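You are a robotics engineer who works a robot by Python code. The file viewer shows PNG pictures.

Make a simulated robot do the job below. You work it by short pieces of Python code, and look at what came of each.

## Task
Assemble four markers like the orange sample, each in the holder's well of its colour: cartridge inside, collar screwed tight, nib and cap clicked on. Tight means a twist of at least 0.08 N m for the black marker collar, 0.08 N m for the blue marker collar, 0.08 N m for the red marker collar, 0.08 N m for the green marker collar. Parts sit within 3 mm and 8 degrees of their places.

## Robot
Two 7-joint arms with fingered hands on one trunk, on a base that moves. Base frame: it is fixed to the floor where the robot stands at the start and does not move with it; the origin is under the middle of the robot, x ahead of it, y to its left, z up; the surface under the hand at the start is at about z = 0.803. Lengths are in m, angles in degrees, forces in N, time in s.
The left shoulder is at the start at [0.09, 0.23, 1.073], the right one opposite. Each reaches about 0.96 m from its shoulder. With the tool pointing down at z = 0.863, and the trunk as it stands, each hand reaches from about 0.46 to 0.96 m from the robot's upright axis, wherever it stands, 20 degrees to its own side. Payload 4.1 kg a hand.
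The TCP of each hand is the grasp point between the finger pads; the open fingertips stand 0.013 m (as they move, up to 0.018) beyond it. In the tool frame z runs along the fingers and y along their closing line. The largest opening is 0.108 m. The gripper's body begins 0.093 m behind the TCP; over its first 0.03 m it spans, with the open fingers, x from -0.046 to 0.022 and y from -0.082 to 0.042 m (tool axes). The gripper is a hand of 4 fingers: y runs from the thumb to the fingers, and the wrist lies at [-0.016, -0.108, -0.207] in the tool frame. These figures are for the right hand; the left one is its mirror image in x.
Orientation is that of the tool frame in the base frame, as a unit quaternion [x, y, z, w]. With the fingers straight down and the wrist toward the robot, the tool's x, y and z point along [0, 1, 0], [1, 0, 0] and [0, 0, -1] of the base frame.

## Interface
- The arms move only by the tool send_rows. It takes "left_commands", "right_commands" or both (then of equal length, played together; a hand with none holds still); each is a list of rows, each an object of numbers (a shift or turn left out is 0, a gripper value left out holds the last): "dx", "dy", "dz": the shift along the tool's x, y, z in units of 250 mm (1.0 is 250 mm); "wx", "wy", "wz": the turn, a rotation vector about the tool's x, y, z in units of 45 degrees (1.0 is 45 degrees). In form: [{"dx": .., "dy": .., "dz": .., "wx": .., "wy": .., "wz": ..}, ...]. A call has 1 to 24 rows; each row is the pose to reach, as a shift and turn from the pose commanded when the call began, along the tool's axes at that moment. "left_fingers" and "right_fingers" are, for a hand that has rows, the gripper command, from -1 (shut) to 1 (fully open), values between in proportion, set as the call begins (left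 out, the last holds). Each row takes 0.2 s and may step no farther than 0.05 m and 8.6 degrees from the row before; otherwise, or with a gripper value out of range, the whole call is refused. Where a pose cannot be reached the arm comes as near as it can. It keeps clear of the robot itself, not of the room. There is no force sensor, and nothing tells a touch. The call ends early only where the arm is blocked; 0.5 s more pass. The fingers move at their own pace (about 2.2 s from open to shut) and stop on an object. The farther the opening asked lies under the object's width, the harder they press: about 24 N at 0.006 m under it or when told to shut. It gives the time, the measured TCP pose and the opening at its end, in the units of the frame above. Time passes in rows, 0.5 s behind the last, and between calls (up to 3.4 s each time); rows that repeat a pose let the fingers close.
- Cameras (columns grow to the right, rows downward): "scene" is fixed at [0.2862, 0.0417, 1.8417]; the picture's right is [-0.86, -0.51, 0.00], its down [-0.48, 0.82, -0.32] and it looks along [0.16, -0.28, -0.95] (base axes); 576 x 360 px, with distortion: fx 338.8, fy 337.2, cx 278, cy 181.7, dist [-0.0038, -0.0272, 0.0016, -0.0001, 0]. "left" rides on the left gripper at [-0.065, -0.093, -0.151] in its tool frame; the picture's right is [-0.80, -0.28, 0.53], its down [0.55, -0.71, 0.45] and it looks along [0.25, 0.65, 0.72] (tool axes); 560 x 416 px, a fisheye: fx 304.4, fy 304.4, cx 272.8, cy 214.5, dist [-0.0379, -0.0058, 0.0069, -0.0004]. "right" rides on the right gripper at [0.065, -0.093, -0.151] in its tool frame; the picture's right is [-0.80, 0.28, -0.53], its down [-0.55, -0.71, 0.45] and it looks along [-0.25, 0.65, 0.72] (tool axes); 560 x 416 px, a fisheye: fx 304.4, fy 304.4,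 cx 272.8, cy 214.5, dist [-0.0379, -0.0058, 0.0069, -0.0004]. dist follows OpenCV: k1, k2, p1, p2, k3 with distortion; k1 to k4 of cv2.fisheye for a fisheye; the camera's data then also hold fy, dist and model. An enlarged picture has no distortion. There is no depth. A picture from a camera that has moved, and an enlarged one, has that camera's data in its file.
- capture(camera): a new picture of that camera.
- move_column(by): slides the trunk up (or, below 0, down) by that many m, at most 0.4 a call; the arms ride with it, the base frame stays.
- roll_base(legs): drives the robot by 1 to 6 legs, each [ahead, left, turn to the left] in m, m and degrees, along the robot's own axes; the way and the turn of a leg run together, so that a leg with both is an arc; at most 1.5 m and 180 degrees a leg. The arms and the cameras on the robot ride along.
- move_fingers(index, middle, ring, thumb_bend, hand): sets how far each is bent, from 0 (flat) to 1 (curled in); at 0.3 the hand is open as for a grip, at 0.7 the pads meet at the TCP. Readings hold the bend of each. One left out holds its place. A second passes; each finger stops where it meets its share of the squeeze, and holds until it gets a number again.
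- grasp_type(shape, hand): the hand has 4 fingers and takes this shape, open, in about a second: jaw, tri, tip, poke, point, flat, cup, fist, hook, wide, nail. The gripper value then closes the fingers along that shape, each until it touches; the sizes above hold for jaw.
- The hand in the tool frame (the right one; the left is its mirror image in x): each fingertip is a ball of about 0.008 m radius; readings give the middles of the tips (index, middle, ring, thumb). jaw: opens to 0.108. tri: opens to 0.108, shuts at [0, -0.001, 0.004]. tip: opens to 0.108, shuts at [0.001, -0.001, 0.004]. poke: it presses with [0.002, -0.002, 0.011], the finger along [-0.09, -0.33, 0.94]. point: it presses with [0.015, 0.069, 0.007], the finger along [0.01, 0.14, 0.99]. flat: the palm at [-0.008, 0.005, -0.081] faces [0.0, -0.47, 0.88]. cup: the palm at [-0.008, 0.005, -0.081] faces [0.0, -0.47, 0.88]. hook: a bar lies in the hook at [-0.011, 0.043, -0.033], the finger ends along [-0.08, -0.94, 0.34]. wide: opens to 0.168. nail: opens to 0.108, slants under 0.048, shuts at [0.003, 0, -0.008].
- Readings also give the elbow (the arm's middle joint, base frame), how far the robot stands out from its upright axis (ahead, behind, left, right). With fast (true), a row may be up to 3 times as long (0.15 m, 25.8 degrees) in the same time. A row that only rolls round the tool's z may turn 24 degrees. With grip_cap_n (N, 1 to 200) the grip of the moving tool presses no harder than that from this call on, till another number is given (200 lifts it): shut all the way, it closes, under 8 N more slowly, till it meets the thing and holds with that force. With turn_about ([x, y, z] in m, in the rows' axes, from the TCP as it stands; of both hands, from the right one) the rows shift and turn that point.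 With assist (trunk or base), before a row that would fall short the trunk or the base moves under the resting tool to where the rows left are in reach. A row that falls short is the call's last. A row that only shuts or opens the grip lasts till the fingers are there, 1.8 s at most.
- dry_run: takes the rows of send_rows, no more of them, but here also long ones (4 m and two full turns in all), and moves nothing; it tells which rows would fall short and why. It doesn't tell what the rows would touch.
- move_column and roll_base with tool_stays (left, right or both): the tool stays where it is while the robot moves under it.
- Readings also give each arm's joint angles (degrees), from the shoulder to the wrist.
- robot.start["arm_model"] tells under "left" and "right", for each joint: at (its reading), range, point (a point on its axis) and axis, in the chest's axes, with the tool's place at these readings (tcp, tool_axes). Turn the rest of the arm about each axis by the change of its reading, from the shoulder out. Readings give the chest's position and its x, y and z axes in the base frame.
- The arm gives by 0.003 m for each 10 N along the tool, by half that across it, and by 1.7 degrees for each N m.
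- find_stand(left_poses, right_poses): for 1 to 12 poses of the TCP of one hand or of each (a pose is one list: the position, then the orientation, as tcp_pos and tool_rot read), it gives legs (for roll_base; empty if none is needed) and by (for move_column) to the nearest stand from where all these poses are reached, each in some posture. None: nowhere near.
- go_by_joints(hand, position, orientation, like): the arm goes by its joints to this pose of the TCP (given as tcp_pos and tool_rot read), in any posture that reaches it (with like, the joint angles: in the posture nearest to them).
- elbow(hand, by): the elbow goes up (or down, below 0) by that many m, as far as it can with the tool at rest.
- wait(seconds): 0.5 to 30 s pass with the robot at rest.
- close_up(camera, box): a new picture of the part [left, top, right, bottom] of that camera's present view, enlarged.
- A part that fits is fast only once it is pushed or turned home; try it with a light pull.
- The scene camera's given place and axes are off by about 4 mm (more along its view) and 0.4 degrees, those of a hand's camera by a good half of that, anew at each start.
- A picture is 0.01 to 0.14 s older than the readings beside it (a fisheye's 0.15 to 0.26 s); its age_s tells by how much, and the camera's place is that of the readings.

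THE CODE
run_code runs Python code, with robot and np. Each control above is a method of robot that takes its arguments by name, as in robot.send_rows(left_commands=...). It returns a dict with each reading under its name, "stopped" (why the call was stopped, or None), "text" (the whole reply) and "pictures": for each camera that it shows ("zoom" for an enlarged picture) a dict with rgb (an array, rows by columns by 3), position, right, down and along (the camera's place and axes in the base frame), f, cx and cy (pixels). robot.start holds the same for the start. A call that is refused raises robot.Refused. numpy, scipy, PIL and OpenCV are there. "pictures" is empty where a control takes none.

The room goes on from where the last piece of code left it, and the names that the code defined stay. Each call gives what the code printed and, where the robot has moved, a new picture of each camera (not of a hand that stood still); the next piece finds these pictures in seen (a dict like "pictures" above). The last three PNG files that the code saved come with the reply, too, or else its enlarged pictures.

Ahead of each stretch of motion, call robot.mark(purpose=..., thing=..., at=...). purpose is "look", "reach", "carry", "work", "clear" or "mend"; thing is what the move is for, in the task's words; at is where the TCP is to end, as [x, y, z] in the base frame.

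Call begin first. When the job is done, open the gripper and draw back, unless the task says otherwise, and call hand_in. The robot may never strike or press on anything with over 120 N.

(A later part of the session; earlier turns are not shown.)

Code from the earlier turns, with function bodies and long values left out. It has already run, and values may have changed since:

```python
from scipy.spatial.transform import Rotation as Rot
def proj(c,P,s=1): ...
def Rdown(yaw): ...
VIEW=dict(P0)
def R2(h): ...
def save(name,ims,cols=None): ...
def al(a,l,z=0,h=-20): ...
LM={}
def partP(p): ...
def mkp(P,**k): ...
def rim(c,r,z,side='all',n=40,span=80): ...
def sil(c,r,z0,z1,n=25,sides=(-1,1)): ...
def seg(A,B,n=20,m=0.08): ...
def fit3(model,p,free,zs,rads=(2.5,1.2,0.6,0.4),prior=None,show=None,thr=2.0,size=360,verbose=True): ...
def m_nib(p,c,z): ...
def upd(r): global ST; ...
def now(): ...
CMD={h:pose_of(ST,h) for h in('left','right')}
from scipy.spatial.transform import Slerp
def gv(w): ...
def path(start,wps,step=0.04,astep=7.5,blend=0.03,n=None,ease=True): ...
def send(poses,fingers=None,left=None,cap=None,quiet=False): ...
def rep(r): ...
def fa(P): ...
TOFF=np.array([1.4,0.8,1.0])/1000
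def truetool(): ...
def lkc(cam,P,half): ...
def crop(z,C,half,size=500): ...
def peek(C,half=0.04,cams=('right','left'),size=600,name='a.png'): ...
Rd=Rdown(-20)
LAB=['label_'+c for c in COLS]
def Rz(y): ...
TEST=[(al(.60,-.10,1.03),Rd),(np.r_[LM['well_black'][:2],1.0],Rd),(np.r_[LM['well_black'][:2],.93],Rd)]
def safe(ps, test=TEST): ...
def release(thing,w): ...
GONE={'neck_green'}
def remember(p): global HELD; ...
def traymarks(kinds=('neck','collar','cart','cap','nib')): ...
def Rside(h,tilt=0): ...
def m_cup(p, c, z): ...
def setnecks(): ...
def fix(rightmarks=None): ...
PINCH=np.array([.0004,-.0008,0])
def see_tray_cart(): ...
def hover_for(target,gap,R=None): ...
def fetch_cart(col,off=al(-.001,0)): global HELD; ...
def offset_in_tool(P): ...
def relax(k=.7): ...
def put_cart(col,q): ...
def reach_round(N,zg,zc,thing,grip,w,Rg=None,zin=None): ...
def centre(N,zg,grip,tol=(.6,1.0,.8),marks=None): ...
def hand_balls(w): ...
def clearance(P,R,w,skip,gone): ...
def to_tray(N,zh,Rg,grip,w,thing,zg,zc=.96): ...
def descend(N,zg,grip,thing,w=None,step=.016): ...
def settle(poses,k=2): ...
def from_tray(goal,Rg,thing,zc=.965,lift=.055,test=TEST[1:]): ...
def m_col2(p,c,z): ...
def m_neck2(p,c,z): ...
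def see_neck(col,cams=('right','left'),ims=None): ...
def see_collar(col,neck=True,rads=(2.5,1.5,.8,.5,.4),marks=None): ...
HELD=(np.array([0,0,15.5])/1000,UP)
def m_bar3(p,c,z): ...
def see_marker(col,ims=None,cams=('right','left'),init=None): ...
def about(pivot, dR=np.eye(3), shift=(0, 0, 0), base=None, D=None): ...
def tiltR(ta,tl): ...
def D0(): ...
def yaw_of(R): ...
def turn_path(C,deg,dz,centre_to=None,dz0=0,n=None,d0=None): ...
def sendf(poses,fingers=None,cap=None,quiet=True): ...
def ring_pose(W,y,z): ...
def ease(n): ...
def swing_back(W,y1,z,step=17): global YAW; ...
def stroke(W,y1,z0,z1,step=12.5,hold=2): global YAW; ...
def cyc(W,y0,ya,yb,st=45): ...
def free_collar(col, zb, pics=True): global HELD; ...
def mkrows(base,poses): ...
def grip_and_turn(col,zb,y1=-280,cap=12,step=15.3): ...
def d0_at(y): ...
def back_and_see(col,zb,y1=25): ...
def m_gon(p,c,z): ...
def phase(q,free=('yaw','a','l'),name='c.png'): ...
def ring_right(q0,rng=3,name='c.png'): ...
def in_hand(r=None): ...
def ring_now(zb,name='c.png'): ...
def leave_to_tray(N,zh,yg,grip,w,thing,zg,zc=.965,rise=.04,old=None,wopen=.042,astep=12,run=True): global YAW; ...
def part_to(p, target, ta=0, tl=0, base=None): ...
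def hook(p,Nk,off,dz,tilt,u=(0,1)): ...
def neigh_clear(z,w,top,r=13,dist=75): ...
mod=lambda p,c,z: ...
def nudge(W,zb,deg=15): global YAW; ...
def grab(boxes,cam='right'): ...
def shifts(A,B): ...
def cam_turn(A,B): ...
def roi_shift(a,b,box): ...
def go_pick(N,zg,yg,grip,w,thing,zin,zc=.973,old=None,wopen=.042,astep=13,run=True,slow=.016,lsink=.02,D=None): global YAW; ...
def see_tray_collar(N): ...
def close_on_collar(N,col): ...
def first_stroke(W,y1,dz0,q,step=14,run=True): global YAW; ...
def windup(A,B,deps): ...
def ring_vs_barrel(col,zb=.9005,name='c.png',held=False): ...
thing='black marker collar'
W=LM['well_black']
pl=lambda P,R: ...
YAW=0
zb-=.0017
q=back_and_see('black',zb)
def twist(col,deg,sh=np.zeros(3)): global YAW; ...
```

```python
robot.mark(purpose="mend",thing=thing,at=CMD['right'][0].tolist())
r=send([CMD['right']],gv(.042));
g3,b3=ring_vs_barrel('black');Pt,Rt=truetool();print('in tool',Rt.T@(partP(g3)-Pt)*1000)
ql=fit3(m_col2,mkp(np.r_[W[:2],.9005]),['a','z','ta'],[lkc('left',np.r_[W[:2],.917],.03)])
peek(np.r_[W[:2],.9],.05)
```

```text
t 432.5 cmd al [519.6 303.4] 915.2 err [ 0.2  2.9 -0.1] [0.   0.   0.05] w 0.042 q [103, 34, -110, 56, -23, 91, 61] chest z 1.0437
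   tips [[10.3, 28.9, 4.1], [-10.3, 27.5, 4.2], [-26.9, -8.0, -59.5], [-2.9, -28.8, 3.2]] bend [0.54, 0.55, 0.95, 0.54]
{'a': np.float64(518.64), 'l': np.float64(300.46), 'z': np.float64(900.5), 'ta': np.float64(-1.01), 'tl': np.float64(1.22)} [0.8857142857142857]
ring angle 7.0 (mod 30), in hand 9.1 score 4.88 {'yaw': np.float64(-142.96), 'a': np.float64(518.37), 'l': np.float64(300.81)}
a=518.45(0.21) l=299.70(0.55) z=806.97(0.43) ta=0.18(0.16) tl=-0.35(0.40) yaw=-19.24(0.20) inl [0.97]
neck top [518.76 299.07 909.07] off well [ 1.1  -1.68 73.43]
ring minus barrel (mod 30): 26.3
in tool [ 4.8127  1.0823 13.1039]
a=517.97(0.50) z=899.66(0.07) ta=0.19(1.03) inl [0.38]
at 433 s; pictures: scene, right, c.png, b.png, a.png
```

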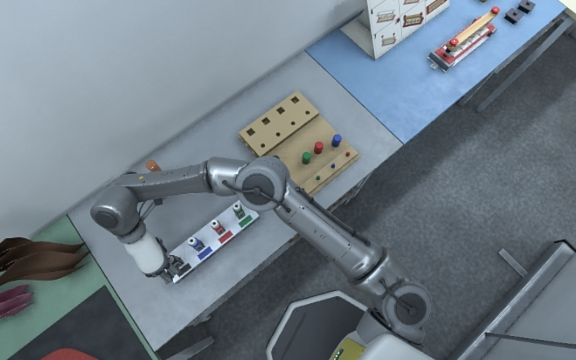

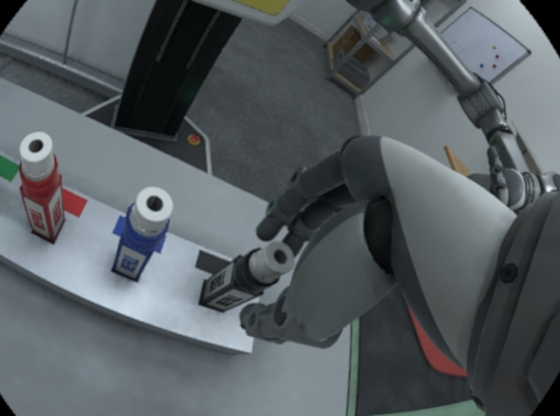

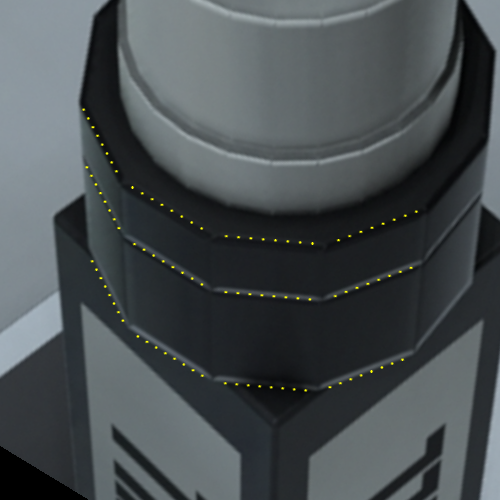

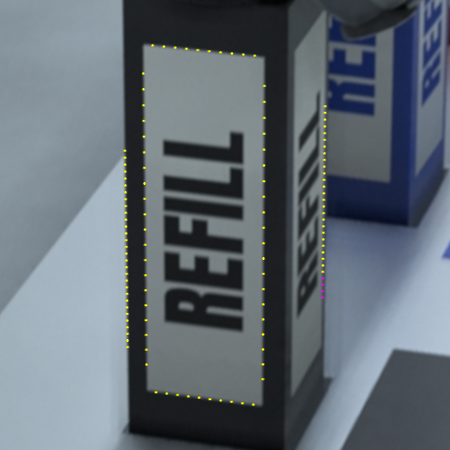

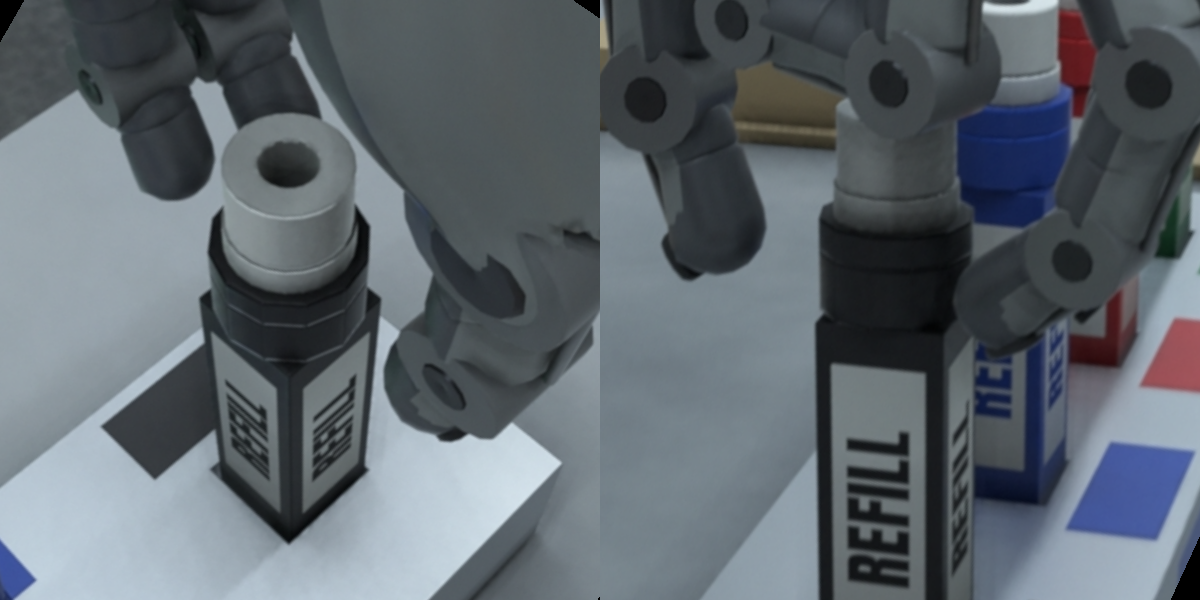

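```python
robot.mark(purpose="work",thing=thing,at=CMD['right'][0].tolist())
P,R=CMD['right'];P1=P+R@np.array([.0044,.0008,-.0012])
r=send([(P1,R)]*5,-1,cap=24);x=in_hand();print(x);assert abs(x[0]-1)<2.5
g4,b4=twist('black',20)
```

```text
t 434.0 cmd al [517.9 299.3] 916.4 err [-0.5  2.5 -0.7] [0.   0.   0.05] w 0.0183 q [103, 34, -110, 57, -23, 91, 61] chest z 1.0437
   tips [[9.5, 13.5, 4.0], [-9.7, 12.6, 3.9], [-26.9, -8.0, -59.5], [-0.7, -20.9, 2.7]] bend [0.66, 0.66, 0.95, 0.6]
[ 0.6328 -2.583  18.3654]
t 435.7 cmd al [518.8 299.6] 916.4 err [-0.8  2.4  0.1] [ 0.04 -0.11  0.28] w 0.0128 q [103, 41, -110, 67, -21, 76, 77] chest z 1.0437
   tips [[13.4, 13.7, 5.3], [-10.0, 10.7, 2.9], [-27.1, -5.2, -71.6], [0.0, -18.0, 2.4]] bend [0.64, 0.69, 1.0, 0.61]
[ 3.3587 -0.7376 17.5861]
{'a': np.float64(517.54), 'l': np.float64(298.0), 'z': np.float64(900.5), 'ta': np.float64(-1.15), 'tl': np.float64(0.51)} [0.780952380952381]
ring angle 2.8 (mod 30), in hand 24.4 score 4.75 {'yaw': np.float64(-177.24), 'a': np.float64(517.44), 'l': np.float64(298.36)}
a=518.50(0.22) l=299.00(0.58) z=806.77(0.46) ta=0.05(0.20) tl=-1.84(0.52) yaw=-22.46(0.21) inl [0.99]
neck top [518.6  295.73 908.82] off well [ 0.94 -5.02 73.18]
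ring minus barrel (mod 30): 25.2
at 436 s; pictures: scene, right, c.png, b.png
```

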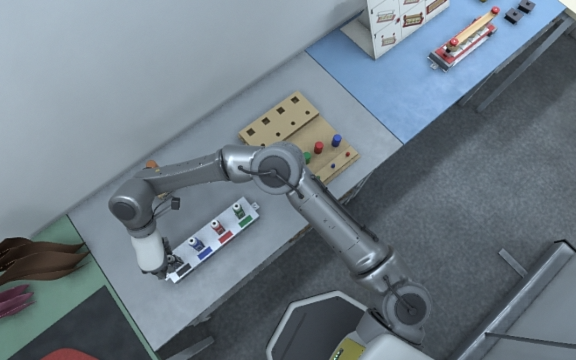

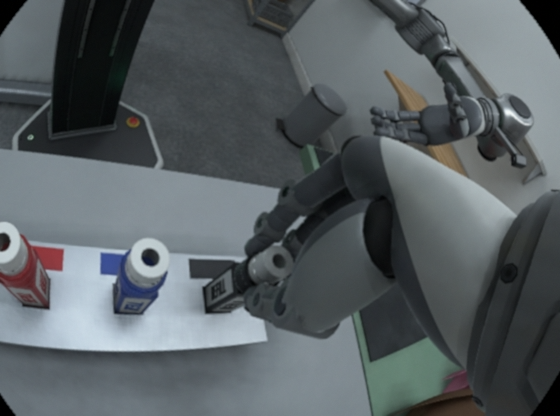

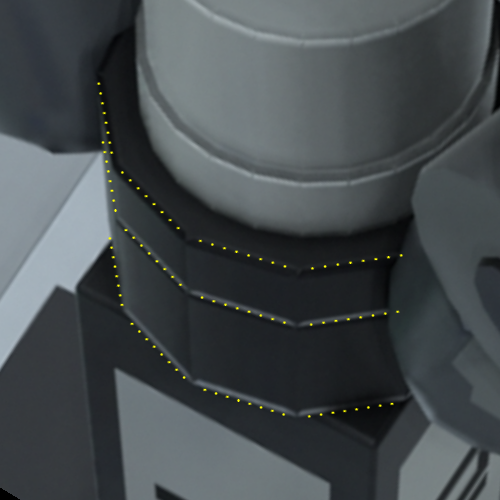

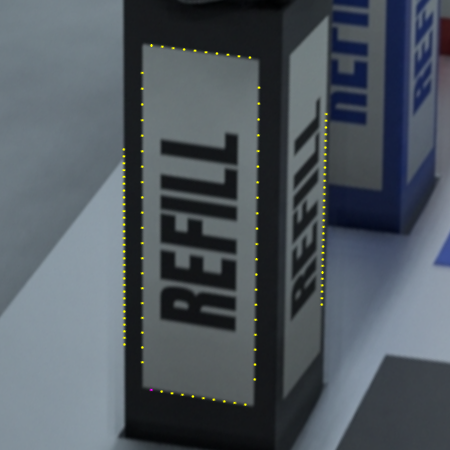

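```python
BX=[[112,102,157,147],[10,100,55,145],[283,85,348,150],[245,2,285,42],[25,240,68,283],[180,250,215,285],[100,245,130,280]];deps=[-.2,-.2,-.15,-.1,-.8356,-.8356,-.8356]
x=in_hand();off=CMD['right'][1]@np.r_[x[:2]/1000,0]
A=grab(BX);r=release(thing,.042);rep(r);B=grab(BX);w_,t_=windup(A,B,deps)
F=np.r_[t_[:2],0]/.00015;print('twist about the collar axis',np.degrees(w_[2])/1.7-np.cross(off,F)[2],'force',np.round(F,1))
g5,b5=ring_vs_barrel('black')
for c in('green','red','blue'):
    Wc=LM['well_'+c];qq=fit3(lambda p,c,z:m_col2(p,c,z)[:3],mkp(np.r_[Wc[:2],.9005]),['a','z'],[lkc('left',np.r_[Wc[:2],.92],.03)])
```

```text
t 437.2 cmd al [518.8 299.6] 916.4 err [-0.8  0.6 -0.8] [-0.03 -0.25  0.07] w 0.0426 q [103, 41, -110, 67, -21, 76, 77] chest z 1.0437
   tips [[10.1, 28.8, 3.7], [-8.9, 27.8, 3.7], [-26.9, -8.0, -61.9], [-1.8, -29.1, 3.1]] bend [0.55, 0.55, 0.96, 0.54]
skip 0.9444825667929404
turn deg [ 0.185 -0.364 -0.519] TCP shift mm [-0.39 -1.63 -0.38] res deg 0.011
twist about the collar axis -0.3220640923866806 force [ -2.6 -10.9   0. ]
{'a': np.float64(518.2), 'l': np.float64(300.11), 'z': np.float64(900.5), 'ta': np.float64(-0.75), 'tl': np.float64(1.87)} [0.9523809523809523]
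ring angle 5.5 (mod 30), in hand 27.4 score 4.57 {'yaw': np.float64(-174.54), 'a': np.float64(518.02), 'l': np.float64(300.54)}
a=518.29(0.21) l=299.41(0.56) z=806.87(0.44) ta=0.19(0.17) tl=-0.46(0.42) yaw=-20.36(0.20) inl [1.0]
neck top [518.63 298.59 908.97] off well [ 0.97 -2.15 73.33]
ring minus barrel (mod 30): 25.8
a=518.27(0.06) z=900.59(0.07) inl [0.46]
a=520.84(0.11) z=901.20(0.14) inl [0.18]
a=518.11(0.06) z=900.40(0.06) inl [0.51]
at 437 s; pictures: scene, right, c.png, b.png
```

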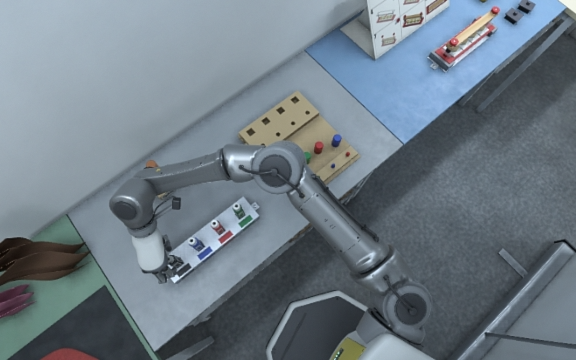

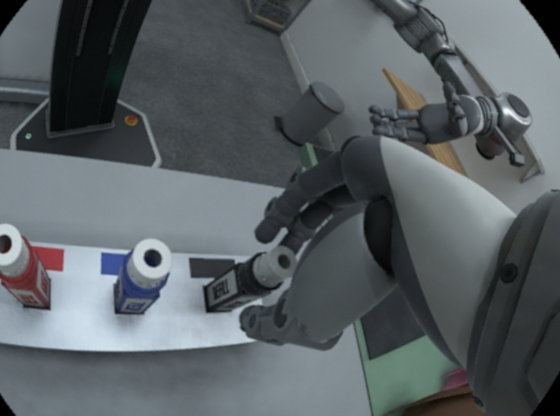

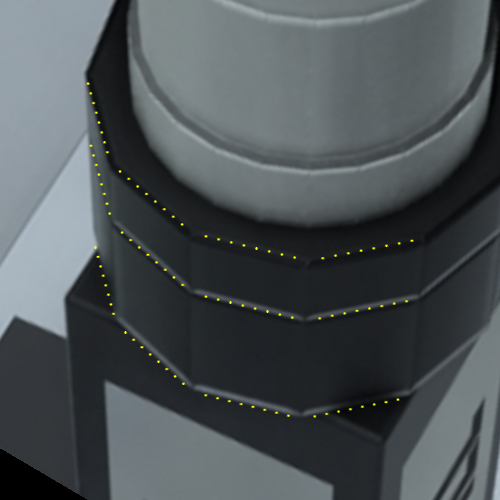

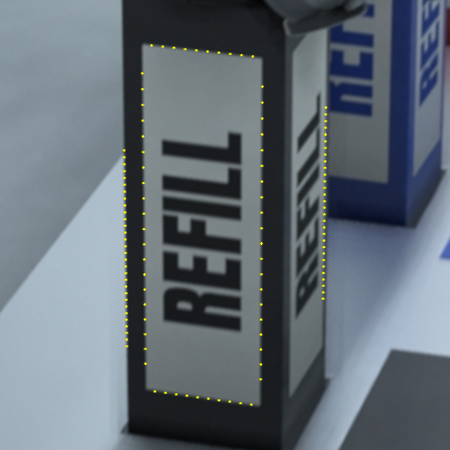

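```python
col='green';thing='green marker collar';W=LM['well_green'];P,R=CMD['right'];goal,Rg=ring_pose(W,-45,.9158);zc=.968
wp=[(np.r_[P[:2],zc],Rdown(YAW+35)),(np.r_[(P[:2]+goal[:2])/2,zc+.003],Rdown((YAW-45)/2)),(np.r_[goal[:2],zc],Rdown(-62)),(np.r_[goal[:2],.945],Rg)]
p1=path((P,R),wp,step=.04,astep=14,blend=[.01,.03,.01]);ps=settle(p1+path(p1[-1],[(goal,Rg)],step=.016,ease=False))
print(len(ps),[ (np.round(fa(a_)[1:]).tolist(),round(yaw_of(b_))) for a_,b_ in ps]);assert safe(ps,[ring_pose(W,-70,.9158),(np.r_[W[:2],.97],Rd)])
robot.mark(purpose="reach",thing=thing,at=goal.tolist())
r=sendf(ps,gv(.044),quiet=False);YAW=-45
q=free_collar('green',.9005);g0,b0=ring_vs_barrel('green')
```

```text
19 [([300.0, 928.0], 136), ([300.0, 948.0], 149), ([295.0, 967.0], 163), ([273.0, 969.0], 177), ([246.0, 969.0], -169), ([220.0, 970.0], -156), ([193.0, 971.0], -142), ([171.0, 970.0], -128), ([151.0, 970.0], -114), ([131.0, 970.0], -101), ([110.0, 969.0], -87), ([90.0, 968.0], -73), ([76.0, 966.0], -59), ([74.0, 952.0], -50), ([74.0, 945.0], -45), ([74.0, 930.0], -45), ([74.0, 916.0], -45), ([74.0, 916.0], -45), ([74.0, 916.0], -45)]
t 441.2 cmd al [515.7  73.5] 915.8 err [-0.4  0.7 -0.2] [ 0.04 -0.11  0.03] w 0.044 q [120, 67, -113, 118, -100, 81, -64] chest z 1.0429
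   tips [[10.1, 28.8, 3.7], [-9.5, 30.0, 3.8], [-26.4, -7.0, -60.0], [-2.0, -29.8, 2.8]] bend [0.54, 0.54, 0.95, 0.53]
marks 3 4 true [516.45  75.65 914.26] D [ 0.71  2.15 -1.54]
marks 3 4 true [516.45  75.65 914.26] D [ 0.71  2.15 -1.54]
a=518.31(0.12) l=75.63(0.13) z=900.46(0.06) ta=-0.52(0.22) tl=-0.59(0.23) inl [0.64, 0.34]
in tool [ 0.73  1.65 13.81]
off neck [ 0.8   0.08 -9.64]
{'a': np.float64(517.87), 'l': np.float64(76.31), 'z': np.float64(900.5), 'ta': np.float64(0.1), 'tl': np.float64(-1.54)} [0.8666666666666667]
ring angle 13.0 (mod 30), in hand 28.0 score 4.27 {'yaw': np.float64(43.05), 'a': np.float64(517.91), 'l': np.float64(75.99)}
a=518.12(0.24) l=75.98(0.98) z=809.21(0.68) ta=-0.27(0.24) tl=1.50(0.89) yaw=-20.28(0.21) inl [0.44]
neck top [517.63  78.65 911.27] off well [-0.18  2.93 75.63]
ring minus barrel (mod 30): 3.3
at 441 s; pictures: scene, right, a.png, c.png, b.png
```

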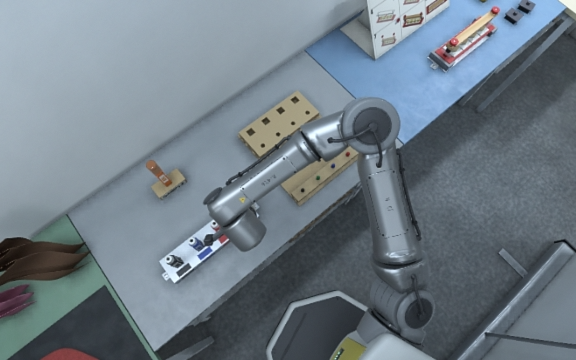

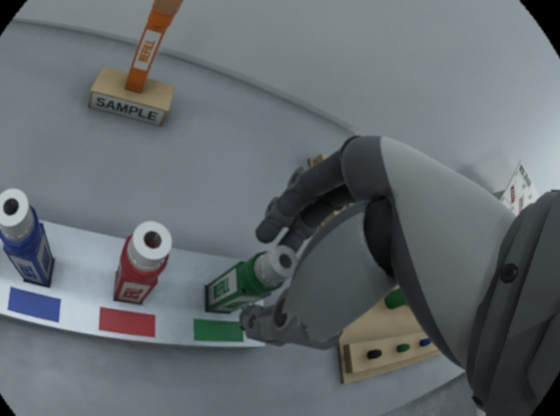

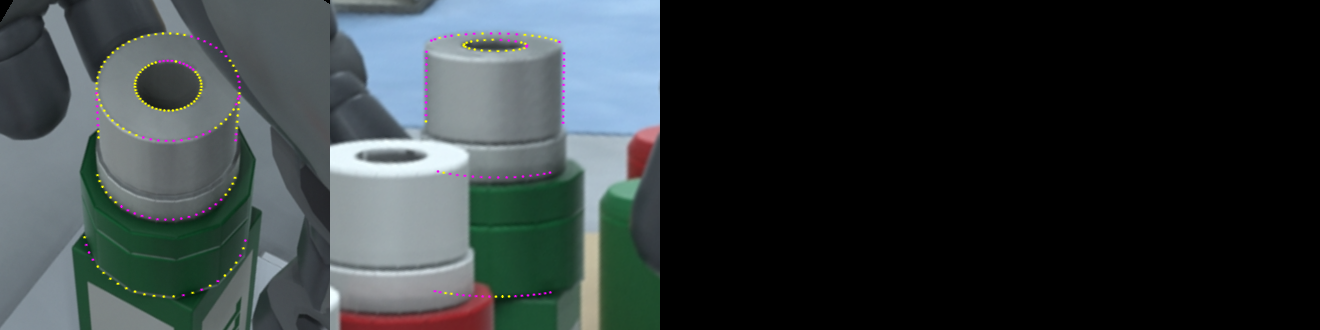

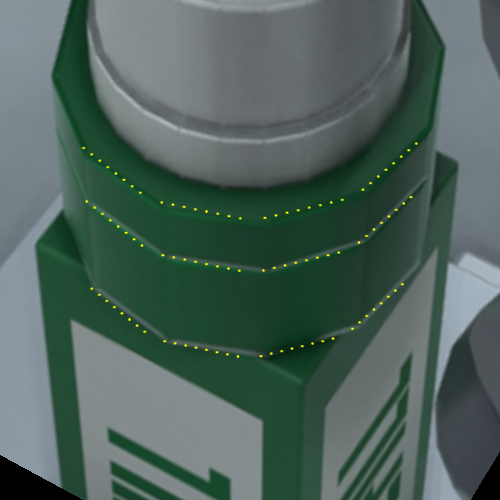

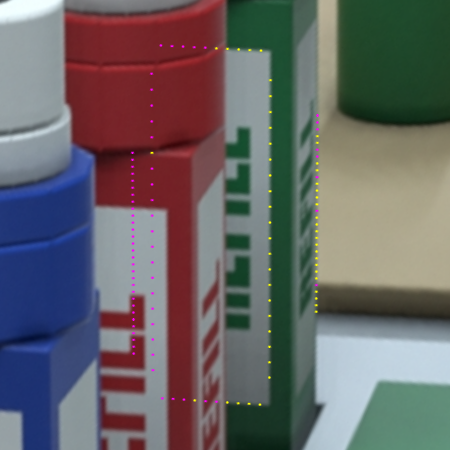

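```python
robot.mark(purpose="work",thing=thing,at=CMD['right'][0].tolist())
P,R=CMD['right'];P1=P+R@np.array([0,.0013,-.001])
r=send([(P1,R)]*5,-1,cap=24);x=in_hand();print(x);assert abs(x[0]-1)<2.5
g1,b1=twist('green',22);z=VIEW['right']
def box_at(P,h=20):
    u,v=proj(VIEW['right'],np.array(P))[0];return [int(u-h),int(v-h),int(u+h),int(v+h)]
pts=[LM['label_red'],LM['label_blue'],al(.725,.187,.815),LM['nib_black']];BX=[box_at(p_) for p_ in pts];print(BX);deps=[-.8356,-.8356,-.815,-.818]
x=in_hand();off=CMD['right'][1]@np.r_[x[:2]/1000,0]
ok=[i for i,b_ in enumerate(BX) if b_[0]>=0 and b_[1]>=0 and b_[2]<=560 and b_[3]<=416];BX=[BX[i] for i in ok];deps=[deps[i] for i in ok]
A=grab(BX);r=release(thing,.042);rep(r);B=grab(BX)
try: w_,t_=windup(A,B,deps)
except Exception as e: print(e)
g2,b2=ring_vs_barrel('green')
```

```text
t 442.7 cmd al [516.9  73. ] 916.8 err [ 0.   1.1 -1.8] [-0.06 -0.15  0.03] w 0.0184 q [120, 67, -113, 118, -100, 81, -64] chest z 1.0429
   tips [[10.4, 13.6, 5.2], [-9.4, 14.5, 3.8], [-26.4, -7.0, -60.0], [-1.5, -22.9, 3.4]] bend [0.65, 0.65, 0.95, 0.6]
[-0.2799 -3.1079 19.8296]
t 444.4 cmd al [516.1  72.5] 916.8 err [-0.9  0.6 -0.5] [-0.31 -0.18  0.65] w 0.0148 q [119, 61, -113, 111, -92, 90, -48] chest z 1.043
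   tips [[9.8, 16.0, 4.5], [-10.0, 9.5, 3.0], [-26.7, -3.8, -70.7], [0.1, -18.1, 1.9]] bend [0.64, 0.7, 1.0, 0.61]
[ 4.3768 -0.8869 17.7364]
{'a': np.float64(519.14), 'l': np.float64(78.35), 'z': np.float64(900.5), 'ta': np.float64(0.88), 'tl': np.float64(-0.37)} [0.7904761904761904]
ring angle 14.7 (mod 30), in hand 21.2 score 4.64 {'yaw': np.float64(-15.29), 'a': np.float64(519.12), 'l': np.float64(78.11)}
a=516.88(0.30) l=75.85(0.94) z=809.05(0.69) ta=-0.08(0.24) tl=2.15(0.98) yaw=-14.62(0.22) inl [0.53]
neck top [516.73  79.69 911.07] off well [-1.08  3.96 75.44]
ring minus barrel (mod 30): 29.3
[[121, 339, 161, 379], [30, 363, 70, 403], [35, 109, 75, 149], [342, 278, 382, 318]]
t 445.9 cmd al [516.1  72.5] 916.8 err [-0.5  1.  -0.9] [-0.11 -0.02  0.18] w 0.0428 q [119, 61, -113, 111, -92, 90, -48] chest z 1.0429
   tips [[10.2, 28.8, 4.2], [-9.0, 28.7, 3.8], [-27.5, -6.5, -60.0], [-2.1, -28.4, 3.4]] bend [0.54, 0.55, 0.95, 0.53]
skip 0.9232981599033382
turn deg [ 0.276  0.098 -0.329] TCP shift mm [ 0.6  -0.05 -0.45] res deg 0.001
{'a': np.float64(517.62), 'l': np.float64(76.76), 'z': np.float64(900.5), 'ta': np.float64(-0.01), 'tl': np.float64(-1.37)} [0.8857142857142857]
ring angle 14.9 (mod 30), in hand 21.7 score 4.42 {'yaw': np.float64(-15.09), 'a': np.float64(517.6), 'l': np.float64(76.41)}
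a=518.04(0.25) l=75.81(0.95) z=808.86(0.69) ta=-0.14(0.24) tl=1.16(0.95) yaw=-19.77(0.23) inl [0.39]
neck top [517.79  77.88 910.94] off well [-0.02  2.16 75.3 ]
ring minus barrel (mod 30): 4.7
at 446 s; pictures: scene, right, c.png, b.png
```

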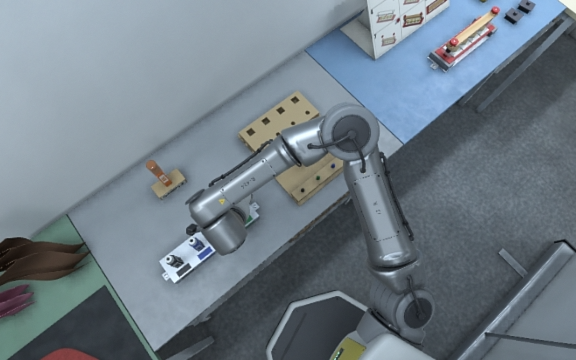

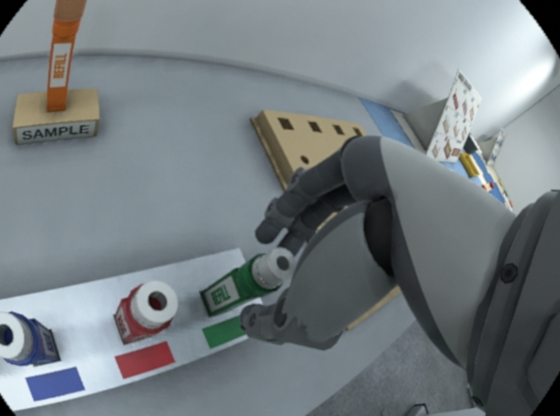

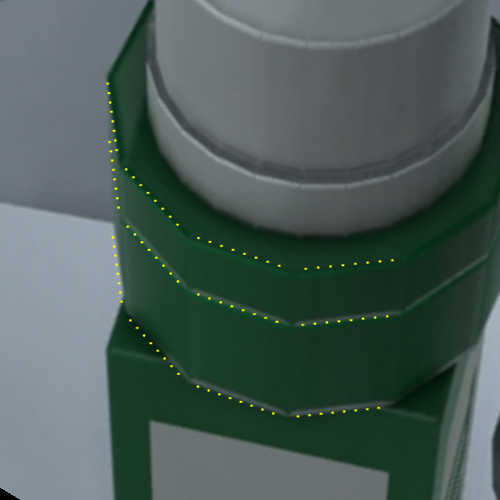

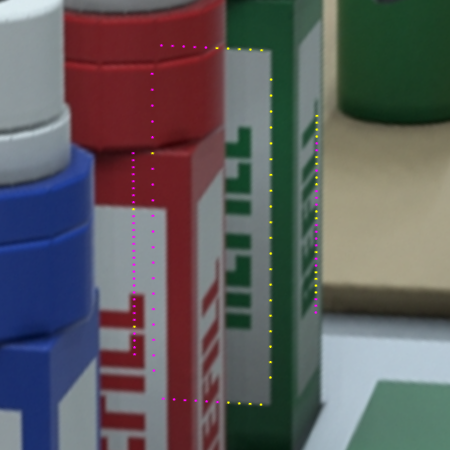

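```python
P,R=CMD['right'];col='green';thing='green marker nib';N=LM['nib_green']
V=np.r_[P[:2]+al(-.006,-.03)[:2],.972]
robot.mark(purpose="clear",thing="green marker collar",at=V.tolist())
ps=path((P,R),[(np.r_[P[:2],.966],Rdown(-50)),(V,Rdown(-42))],step=.03,astep=8,blend=.008);r=send(ps,quiet=True);YAW=-42
robot.mark(purpose="reach",thing=thing,at=[N[0],N[1],.8318])
r=upd(robot.grasp_type(shape='tip',hand='right'));rep(r)
def go_down_to(N,zg,grip,w,thing,zin,D,Rg=Rd,zc=None,run=True,slow=.015,lsink=.02,rise=None):
    global YAW
    goal=np.r_[N[:2],zg]-Rg@grip-D;P,R=CMD['right'];sl=Slerp([0,1],Rot.from_matrix([R,Rg]));zc=P[2] if zc is None else zc
    lp=(P[:2]@R2(-20))[1];f=float(np.clip((lp-lsink)/((P[:2]-goal[:2])@R2(-20))[1],.1,.8));V=P+(goal-P)*f;V[2]=zc
    wp=([(np.r_[P[:2],zc],R)] if zc>P[2]+.003 else [])+[(V,sl(f).as_matrix()),(np.r_[goal[:2],zin+.03],Rg),(np.r_[goal[:2],zin],Rg)]
    p1=path((P,R),wp,step=.046,astep=8,blend=[.012,.04,.025][-(len(wp)-1):])
    ps=settle(p1+path(p1[-1],[(goal,Rg)],step=slow,ease=False));assert len(ps)<=24,len(ps)
    assert safe(ps,[(np.r_[goal[:2],.96],Rg)]+TEST)
    if not run: return ps
    robot.mark(purpose="reach",thing=thing,at=goal.tolist())
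    r=send(ps,gv(w));YAW=yaw_of(Rg);return r
ps=go_down_to(N,.8325,PINCH,.024,thing,.862,al(.0007,.0015,-.0005),run=False)
for P_,R_ in ps: print(fa(P_),round(yaw_of(R_)))
```

```text
t 448.3 cmd al [510.1  42.5] 972.0 err [-0.2  0.1 -0.8] [ 0.15 -0.06 -0.1 ] w 0.1049 q [125, 76, -110, 119, -97, 84, -75] chest z 1.0428
   tips [[1.0, 56.9, 5.2], [-9.9, -3.7, -45.5], [-27.5, -6.5, -60.0], [-6.9, -61.1, 2.5]] bend [0.32, 0.9, 0.95, 0.23]
[504.93  19.56 970.28] -40
[496.24 -19.23 957.37] -36
[487.44 -58.57 942.39] -32
[478.63 -97.9  927.41] -29
[ 469.83 -137.23  912.43] -25
[ 461.63 -173.82  898.21] -21
[ 457.82 -190.86  877.05] -20
[ 457.82 -190.86  862.  ] -20
[ 457.82 -190.86  847.5 ] -20
[ 457.82 -190.86  833.4 ] -20
[ 457.82 -190.86  833.  ] -20
[ 457.82 -190.86  833.  ] -20
at 448 s; pictures: scene, right
```

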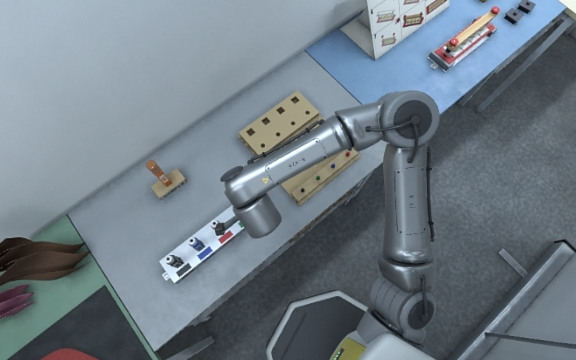

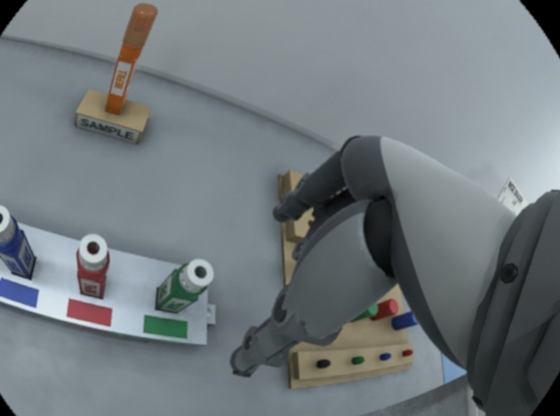

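```python
r=go_down_to(N,.8325,PINCH,.024,thing,.862,al(.0007,.0015,-.0005))
def see_tray_nib(N,show=True):
    Pt,Rt=fix(traymarks());ims=[];zs=[lkc('right',N+[0,0,.008],.02)]
    q=fit3(m_nib,mkp(N,r=5.94),['a','l'],zs,rads=(2,1.2,.6,.4),show=ims,size=450);remember(q)
    ims.append(crop(lkc('right',N,.04),N+[0,0,.01],.03,450));ims.append(crop(lkc('left',N,.04),N+[0,0,.01],.03,450));save('a.png',ims);return q
q=see_tray_nib(N)
save('b.png',[crop(lkc('right',LM['nib_black'],.025),LM['nib_black']+[0,0,.008],.018,500),crop(lkc('left',LM['nib_black'],.025),LM['nib_black']+[0,0,.008],.018,500)])
```

```text
t 451.5 cmd al [ 457.8 -190.9] 833.0 err [-0.1  2.   0.4] [ 0.32 -0.06 -0.2 ] w 0.023 q [115, 127, -124, 131, -117, 55, -126] chest z 1.0436
   tips [[0.4, 18.8, 4.0], [-9.4, -3.8, -51.4], [-27.5, -6.5, -60.0], [-0.6, -20.4, 2.9]] bend [0.61, 0.93, 0.95, 0.62]
marks 4 4 true [ 457.79 -188.23  832.45] D [-0.03  2.63 -0.55]
a=457.73(0.10) l=-188.94(0.07) inl [0.7]
in tool [-0.76 -0.04 14.2 ]
at 452 s; pictures: scene, right, a.png, b.png
```

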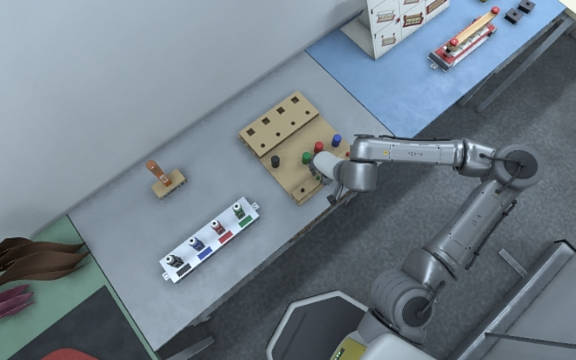

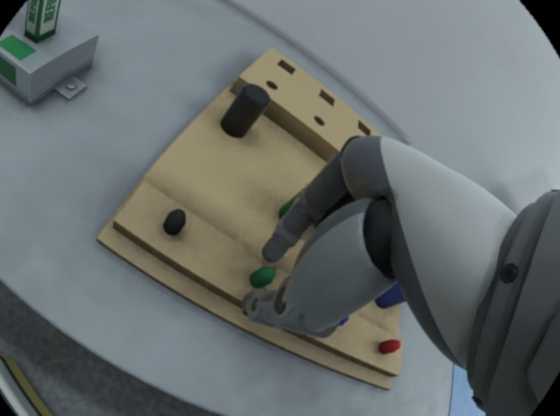

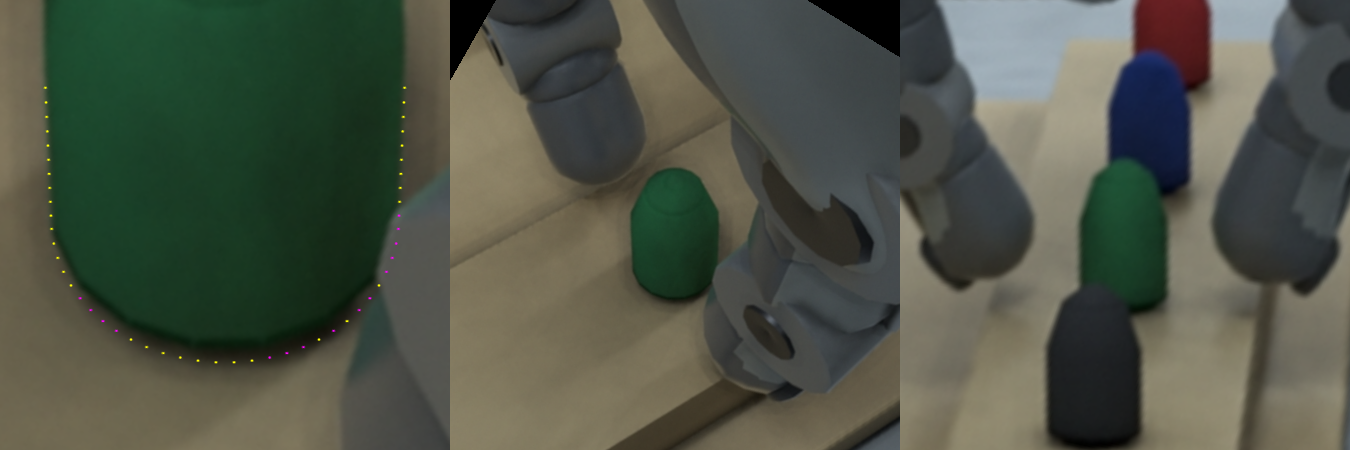

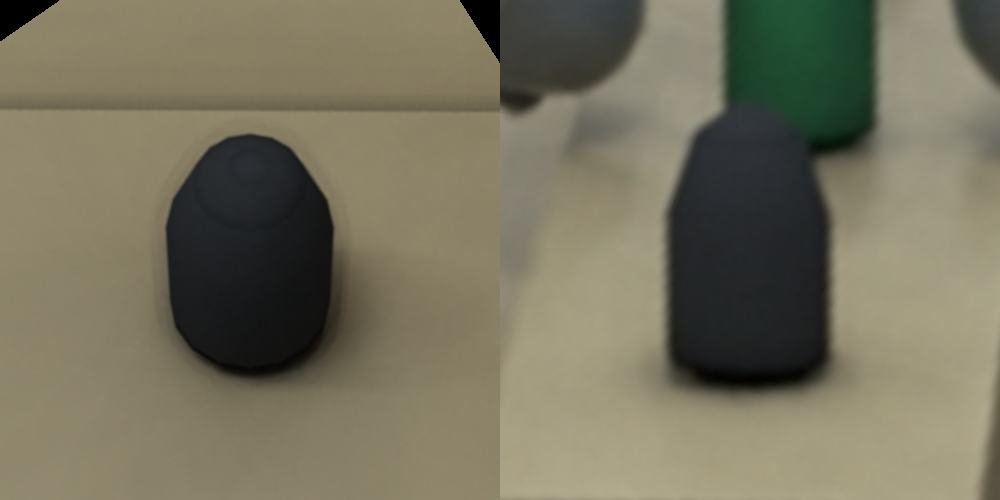

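```python
def cone(c,r0,z0,r1,z1,n=10):
    az=np.arctan2(c[1],c[0]);rho=np.hypot(c[0],c[1]);k=-(r1-r0)/(z1-z0);b=np.arccos(np.clip((r0+k*(z0-c[2]))/rho,-1,1));o=[]
    for s in(-1,1):
        u=np.array([np.cos(az+s*b),np.sin(az+s*b)]);o.append(seg(np.r_[r0*u,z0],np.r_[r1*u,z1],n,.12))
    return o
def m_nib2(p,c,z):
    o=[rim(c,p['r'],0,'front',24,80),sil(c,p['r'],0.7,p['h1']-.7,12)]+cone(c,p['r'],p['h1'],p['r2'],p['h2'])
    if z['cam']=='left': o+=cone(c,p['r2'],p['h2'],1.3,p['h3'],6)+[rim(c,1.3,p['h3'],'back',5,40)]
    else: o+=[rim(c,p['r2'],p['h2'],'back',14,55)]
    return o
NS=dict(r=5.9,h1=11,r2=4.1,h2=17,h3=20);ims=[]
for k in('black','green'):
    Nk=LM['nib_'+k];zs=[lkc(c,Nk+[0,0,.009],.018) for c in('right','left')]
    qq=fit3(m_nib2,mkp(Nk+[0,0,.0004],**NS),['a','l','z']+(list(NS) if k=='black' else []),zs,rads=(.8,.5,.3,.3),show=ims,size=380)
    if k=='black': NS={k_:qq[k_] for k_ in NS}
save('a.png',ims,4);remember(qq)
```

```text
a=457.91(0.04) l=-123.95(0.04) z=817.38(0.07) r=5.94(0.04) h1=11.55(0.39) r2=4.05(0.17) h2=17.64(0.33) h3=19.59(0.13) inl [0.93, 0.92]
a=457.96(0.04) l=-189.08(0.05) z=817.42(0.06) inl [0.84, 0.76]
in tool [-0.9   0.19 15.03]
at 452 s; pictures: a.png
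```

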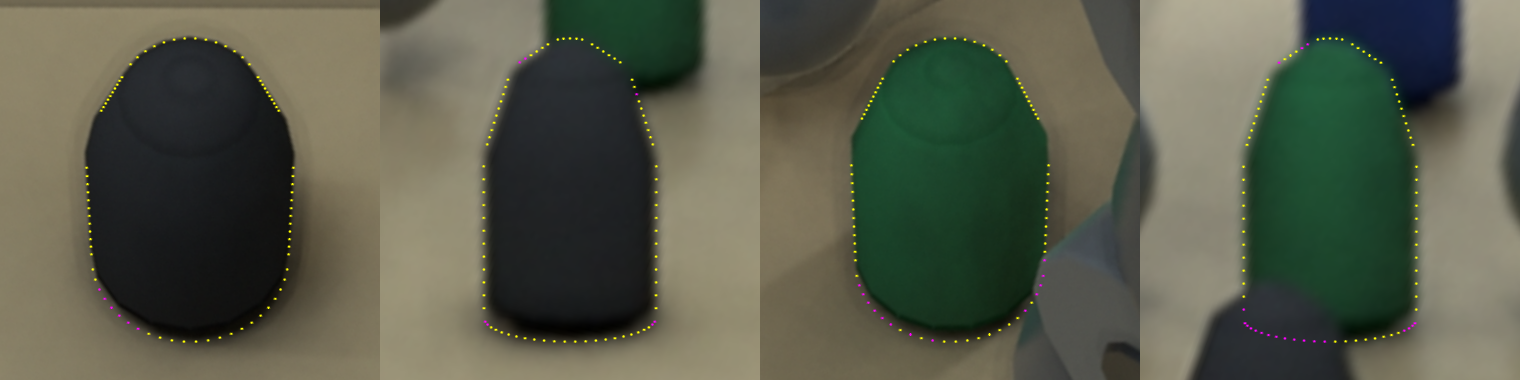

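```python
NS=dict(r=5.94,h1=10.5,r2=4.05,h2=16.6,h3=18.55);NZ=.81843
def m_nib3(p,c,z): return m_nib2(p,c,z)[1:]
def see_tray_nib(N,tilt=False,cams=('right','left')):
    Pt,Rt=fix(traymarks());ims=[];zs=[lkc(c,N+[0,0,.009],.02) for c in cams]
    q=fit3(m_nib3,mkp(np.r_[N[:2],NZ],**NS),['a','l']+(['ta','tl'] if tilt else []),zs,rads=(1.5,.8,.5,.3),show=ims,size=350,prior=dict(ta=2,tl=2));remember(q)
    ims.append(crop(lkc('right',N,.04),N+[0,0,.01],.03,350));ims.append(crop(lkc('left',N,.04),N+[0,0,.01],.03,350));save('a.png',ims);return q
q=see_tray_nib(N)
P,R=CMD['right'];e=HELD[0]-np.r_[PINCH[:2],.0130];print(e*1000)
r=send([(P+R@e,R)]*2);q=see_tray_nib(N)
```

```text
marks 4 4 true [ 457.8  -188.23  832.46] D [-0.02  2.63 -0.54]
a=457.95(0.04) l=-189.06(0.05) inl [1.0, 0.97]
in tool [-0.88  0.17 14.02]
[-1.2816  0.9737  1.0236]
t 452.3 cmd al [ 458.8 -192.1] 832.0 err [-0.7  1.1 -0.8] [ 0.32 -0.06 -0.2 ] w 0.023 q [114, 127, -124, 131, -117, 55, -126] chest z 1.0436
   tips [[0.4, 18.8, 4.0], [-9.4, -3.8, -51.4], [-27.5, -6.5, -60.0], [-0.6, -20.4, 2.9]] bend [0.61, 0.93, 0.95, 0.62]
marks 4 4 true [ 459.17 -188.7   832.33] D [0.38 3.44 0.36]
a=457.94(0.04) l=-189.05(0.05) inl [0.95, 0.93]
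in tool [-0.42 -1.23 13.9 ]
at 452 s; pictures: scene, a.png
```

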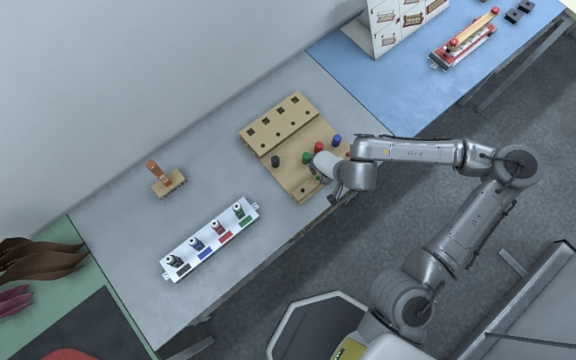

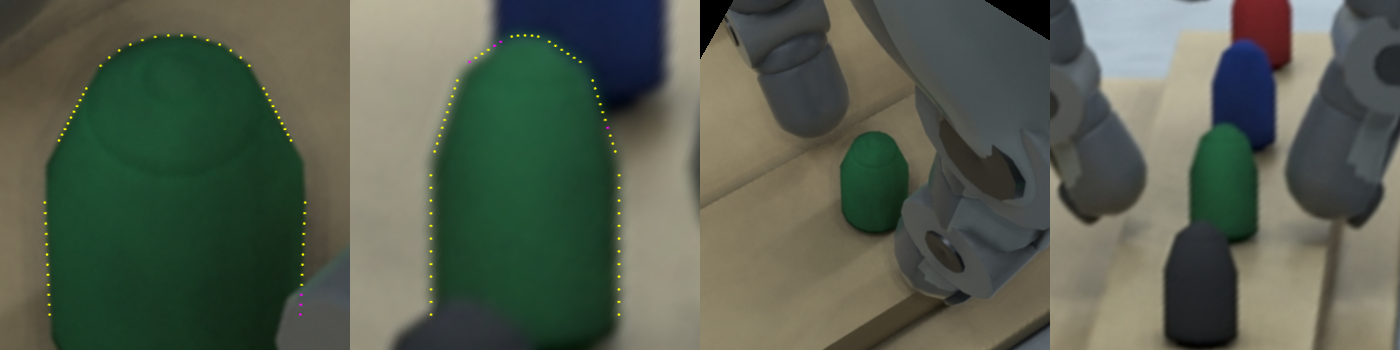

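```python
P,R=CMD['right'];e=HELD[0]-np.r_[PINCH[:2],.0130];print(e*1000)
r=send([(P+R@e,R)]*2);q=see_tray_nib(N)
```

```text
[-0.8219 -0.4276  0.9034]
t 452.9 cmd al [ 458.4 -193. ] 831.1 err [-1.9  0.9 -0.3] [ 0.32 -0.06 -0.2 ] w 0.023 q [114, 127, -124, 131, -117, 55, -126] chest z 1.0436
   tips [[0.4, 18.8, 4.0], [-9.4, -3.8, -51.4], [-27.5, -6.5, -60.0], [-0.6, -20.4, 2.9]] bend [0.61, 0.93, 0.95, 0.62]
marks 4 4 true [ 459.36 -189.28  831.49] D [0.99 3.68 0.42]
a=457.93(0.03) l=-189.07(0.05) inl [0.97, 0.95]
in tool [ 0.16 -1.43 13.06]
at 453 s; pictures: scene, a.png
```

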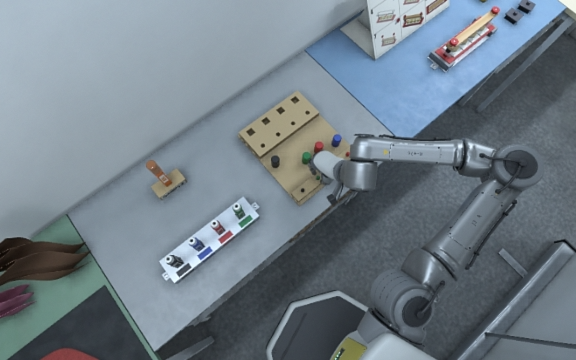

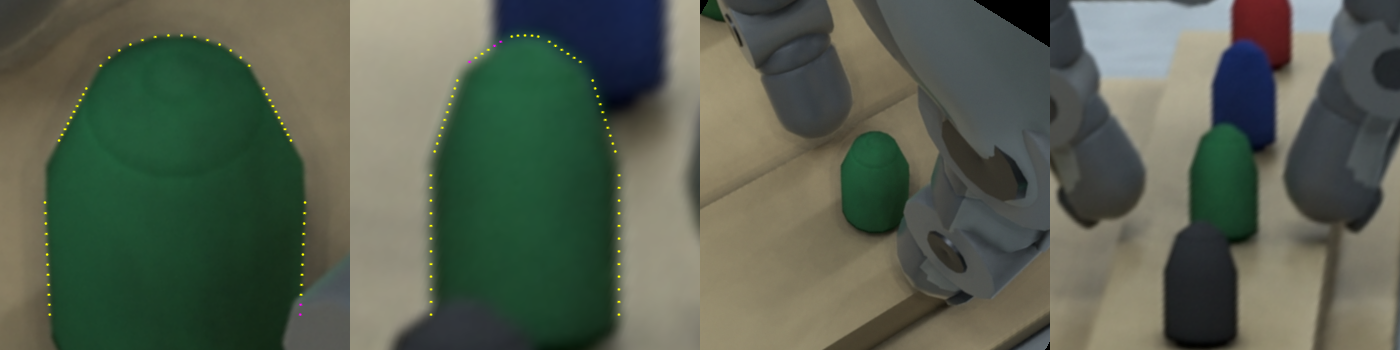

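```python
r=send([CMD['right']],-1,cap=10);GONE.add('nib_green');q=see_tray_nib(N,tilt=True)
```

```text
t 454.4 cmd al [ 458.4 -193. ] 831.1 err [-1.7  1.1 -0.1] [ 0.32 -0.06 -0.2 ] w 0.0087 q [114, 127, -124, 131, -117, 55, -126] chest z 1.0436
   tips [[0.8, 12.0, 4.2], [-9.5, -2.6, -55.4], [-27.2, -7.3, -66.0], [0.3, -11.7, 3.1]] bend [0.67, 0.96, 0.98, 0.68]
marks 3 4 true [ 458.52 -190.01  830.91] D [ 0.16  2.95 -0.16]
a=458.60(0.12) l=-188.54(0.17) ta=3.04(0.67) tl=0.75(0.86) inl [0.57, 0.59]
in tool [ 1.42  0.08 12.49]
at 454 s; pictures: scene, right, a.png
```

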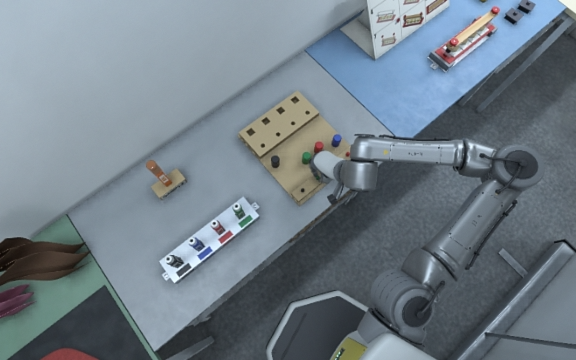

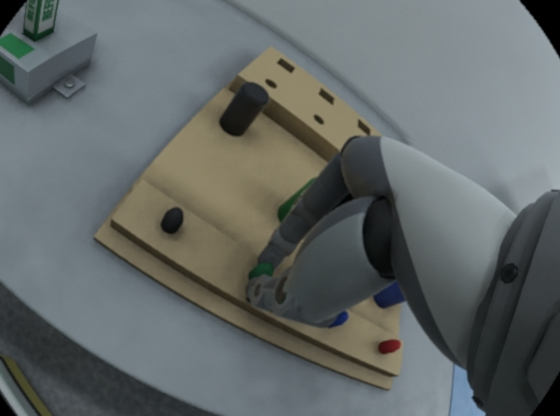

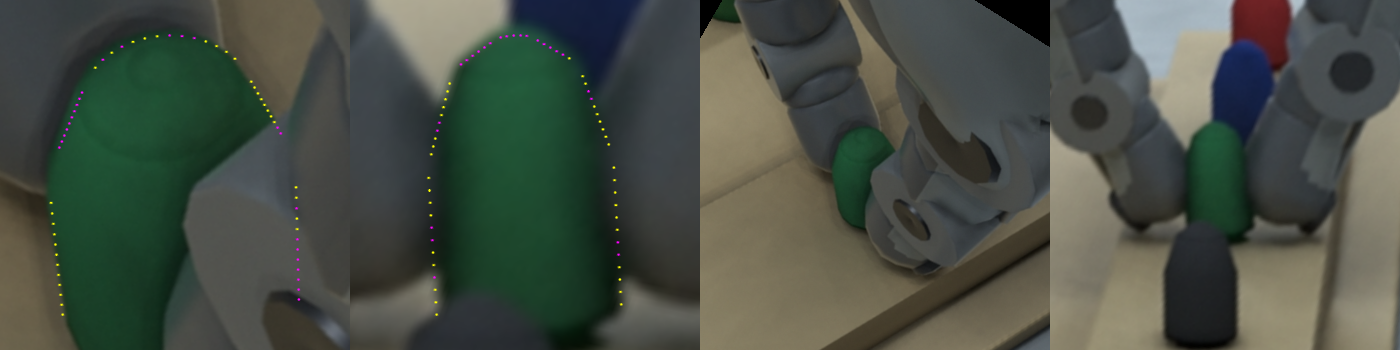

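```python
W=LM['well_green'];HELD=(np.array([.0008,0,.0122]),HELD[1]);DWN=al(.0005,.0022,-.001)
goal=np.r_[W[:2],.956]-Rd@HELD[0]-DWN
def nib_carry(goal,Rg=Rd,zc=.975):
    P,R=CMD['right'];sl=Slerp([0,1],Rot.from_matrix([R,Rg]))
    p1=[(P+[0,0,d],R) for d in(.005,.013,.024)]
    lp,lg=(P[:2]@R2(-20))[1],(goal[:2]@R2(-20))[1];f=float(np.clip((0-lp)/(lg-lp),.2,.75));V=P+(goal-P)*f;V[2]=zc
    ps=settle(p1+path(p1[-1],[(P+[0,0,.055],R),(V,sl(f).as_matrix()),(np.r_[goal[:2],zc],Rg),(goal,Rg)],step=.045,astep=8.3,blend=[.015,.04,.012]))
    assert len(ps)<=24,len(ps)
    assert safe(ps[:-2],[(goal-[0,0,.03],Rg)])
    robot.mark(purpose="carry",thing=thing,at=(goal-[0,0,.022]).tolist())
    return send(ps)
r=nib_carry(goal)
Pt,Rt=fix(LAB+traymarks(('cap',)));C=Pt+Rt@HELD[0]
save('b.png',[crop(lkc(c,C-[0,0,.008],.04),C-[0,0,.008],.03,600) for c in('right','left')])
```

```text
t 458.5 cmd al [517.3  72.7] 969.2 err [-0.2  2.8 -1.6] [0.09 0.07 0.21] w 0.0091 q [122, 78, -107, 119, -100, 72, -94] chest z 1.0447
   tips [[0.8, 12.0, 4.2], [-9.2, -1.4, -63.6], [-26.3, -4.6, -71.0], [1.2, -11.8, 2.5]] bend [0.68, 1.0, 1.0, 0.67]
marks 7 4 true [517.2   76.29 968.45] D [-0.11  3.57 -0.75]
at 458 s; pictures: scene, right, b.png
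```

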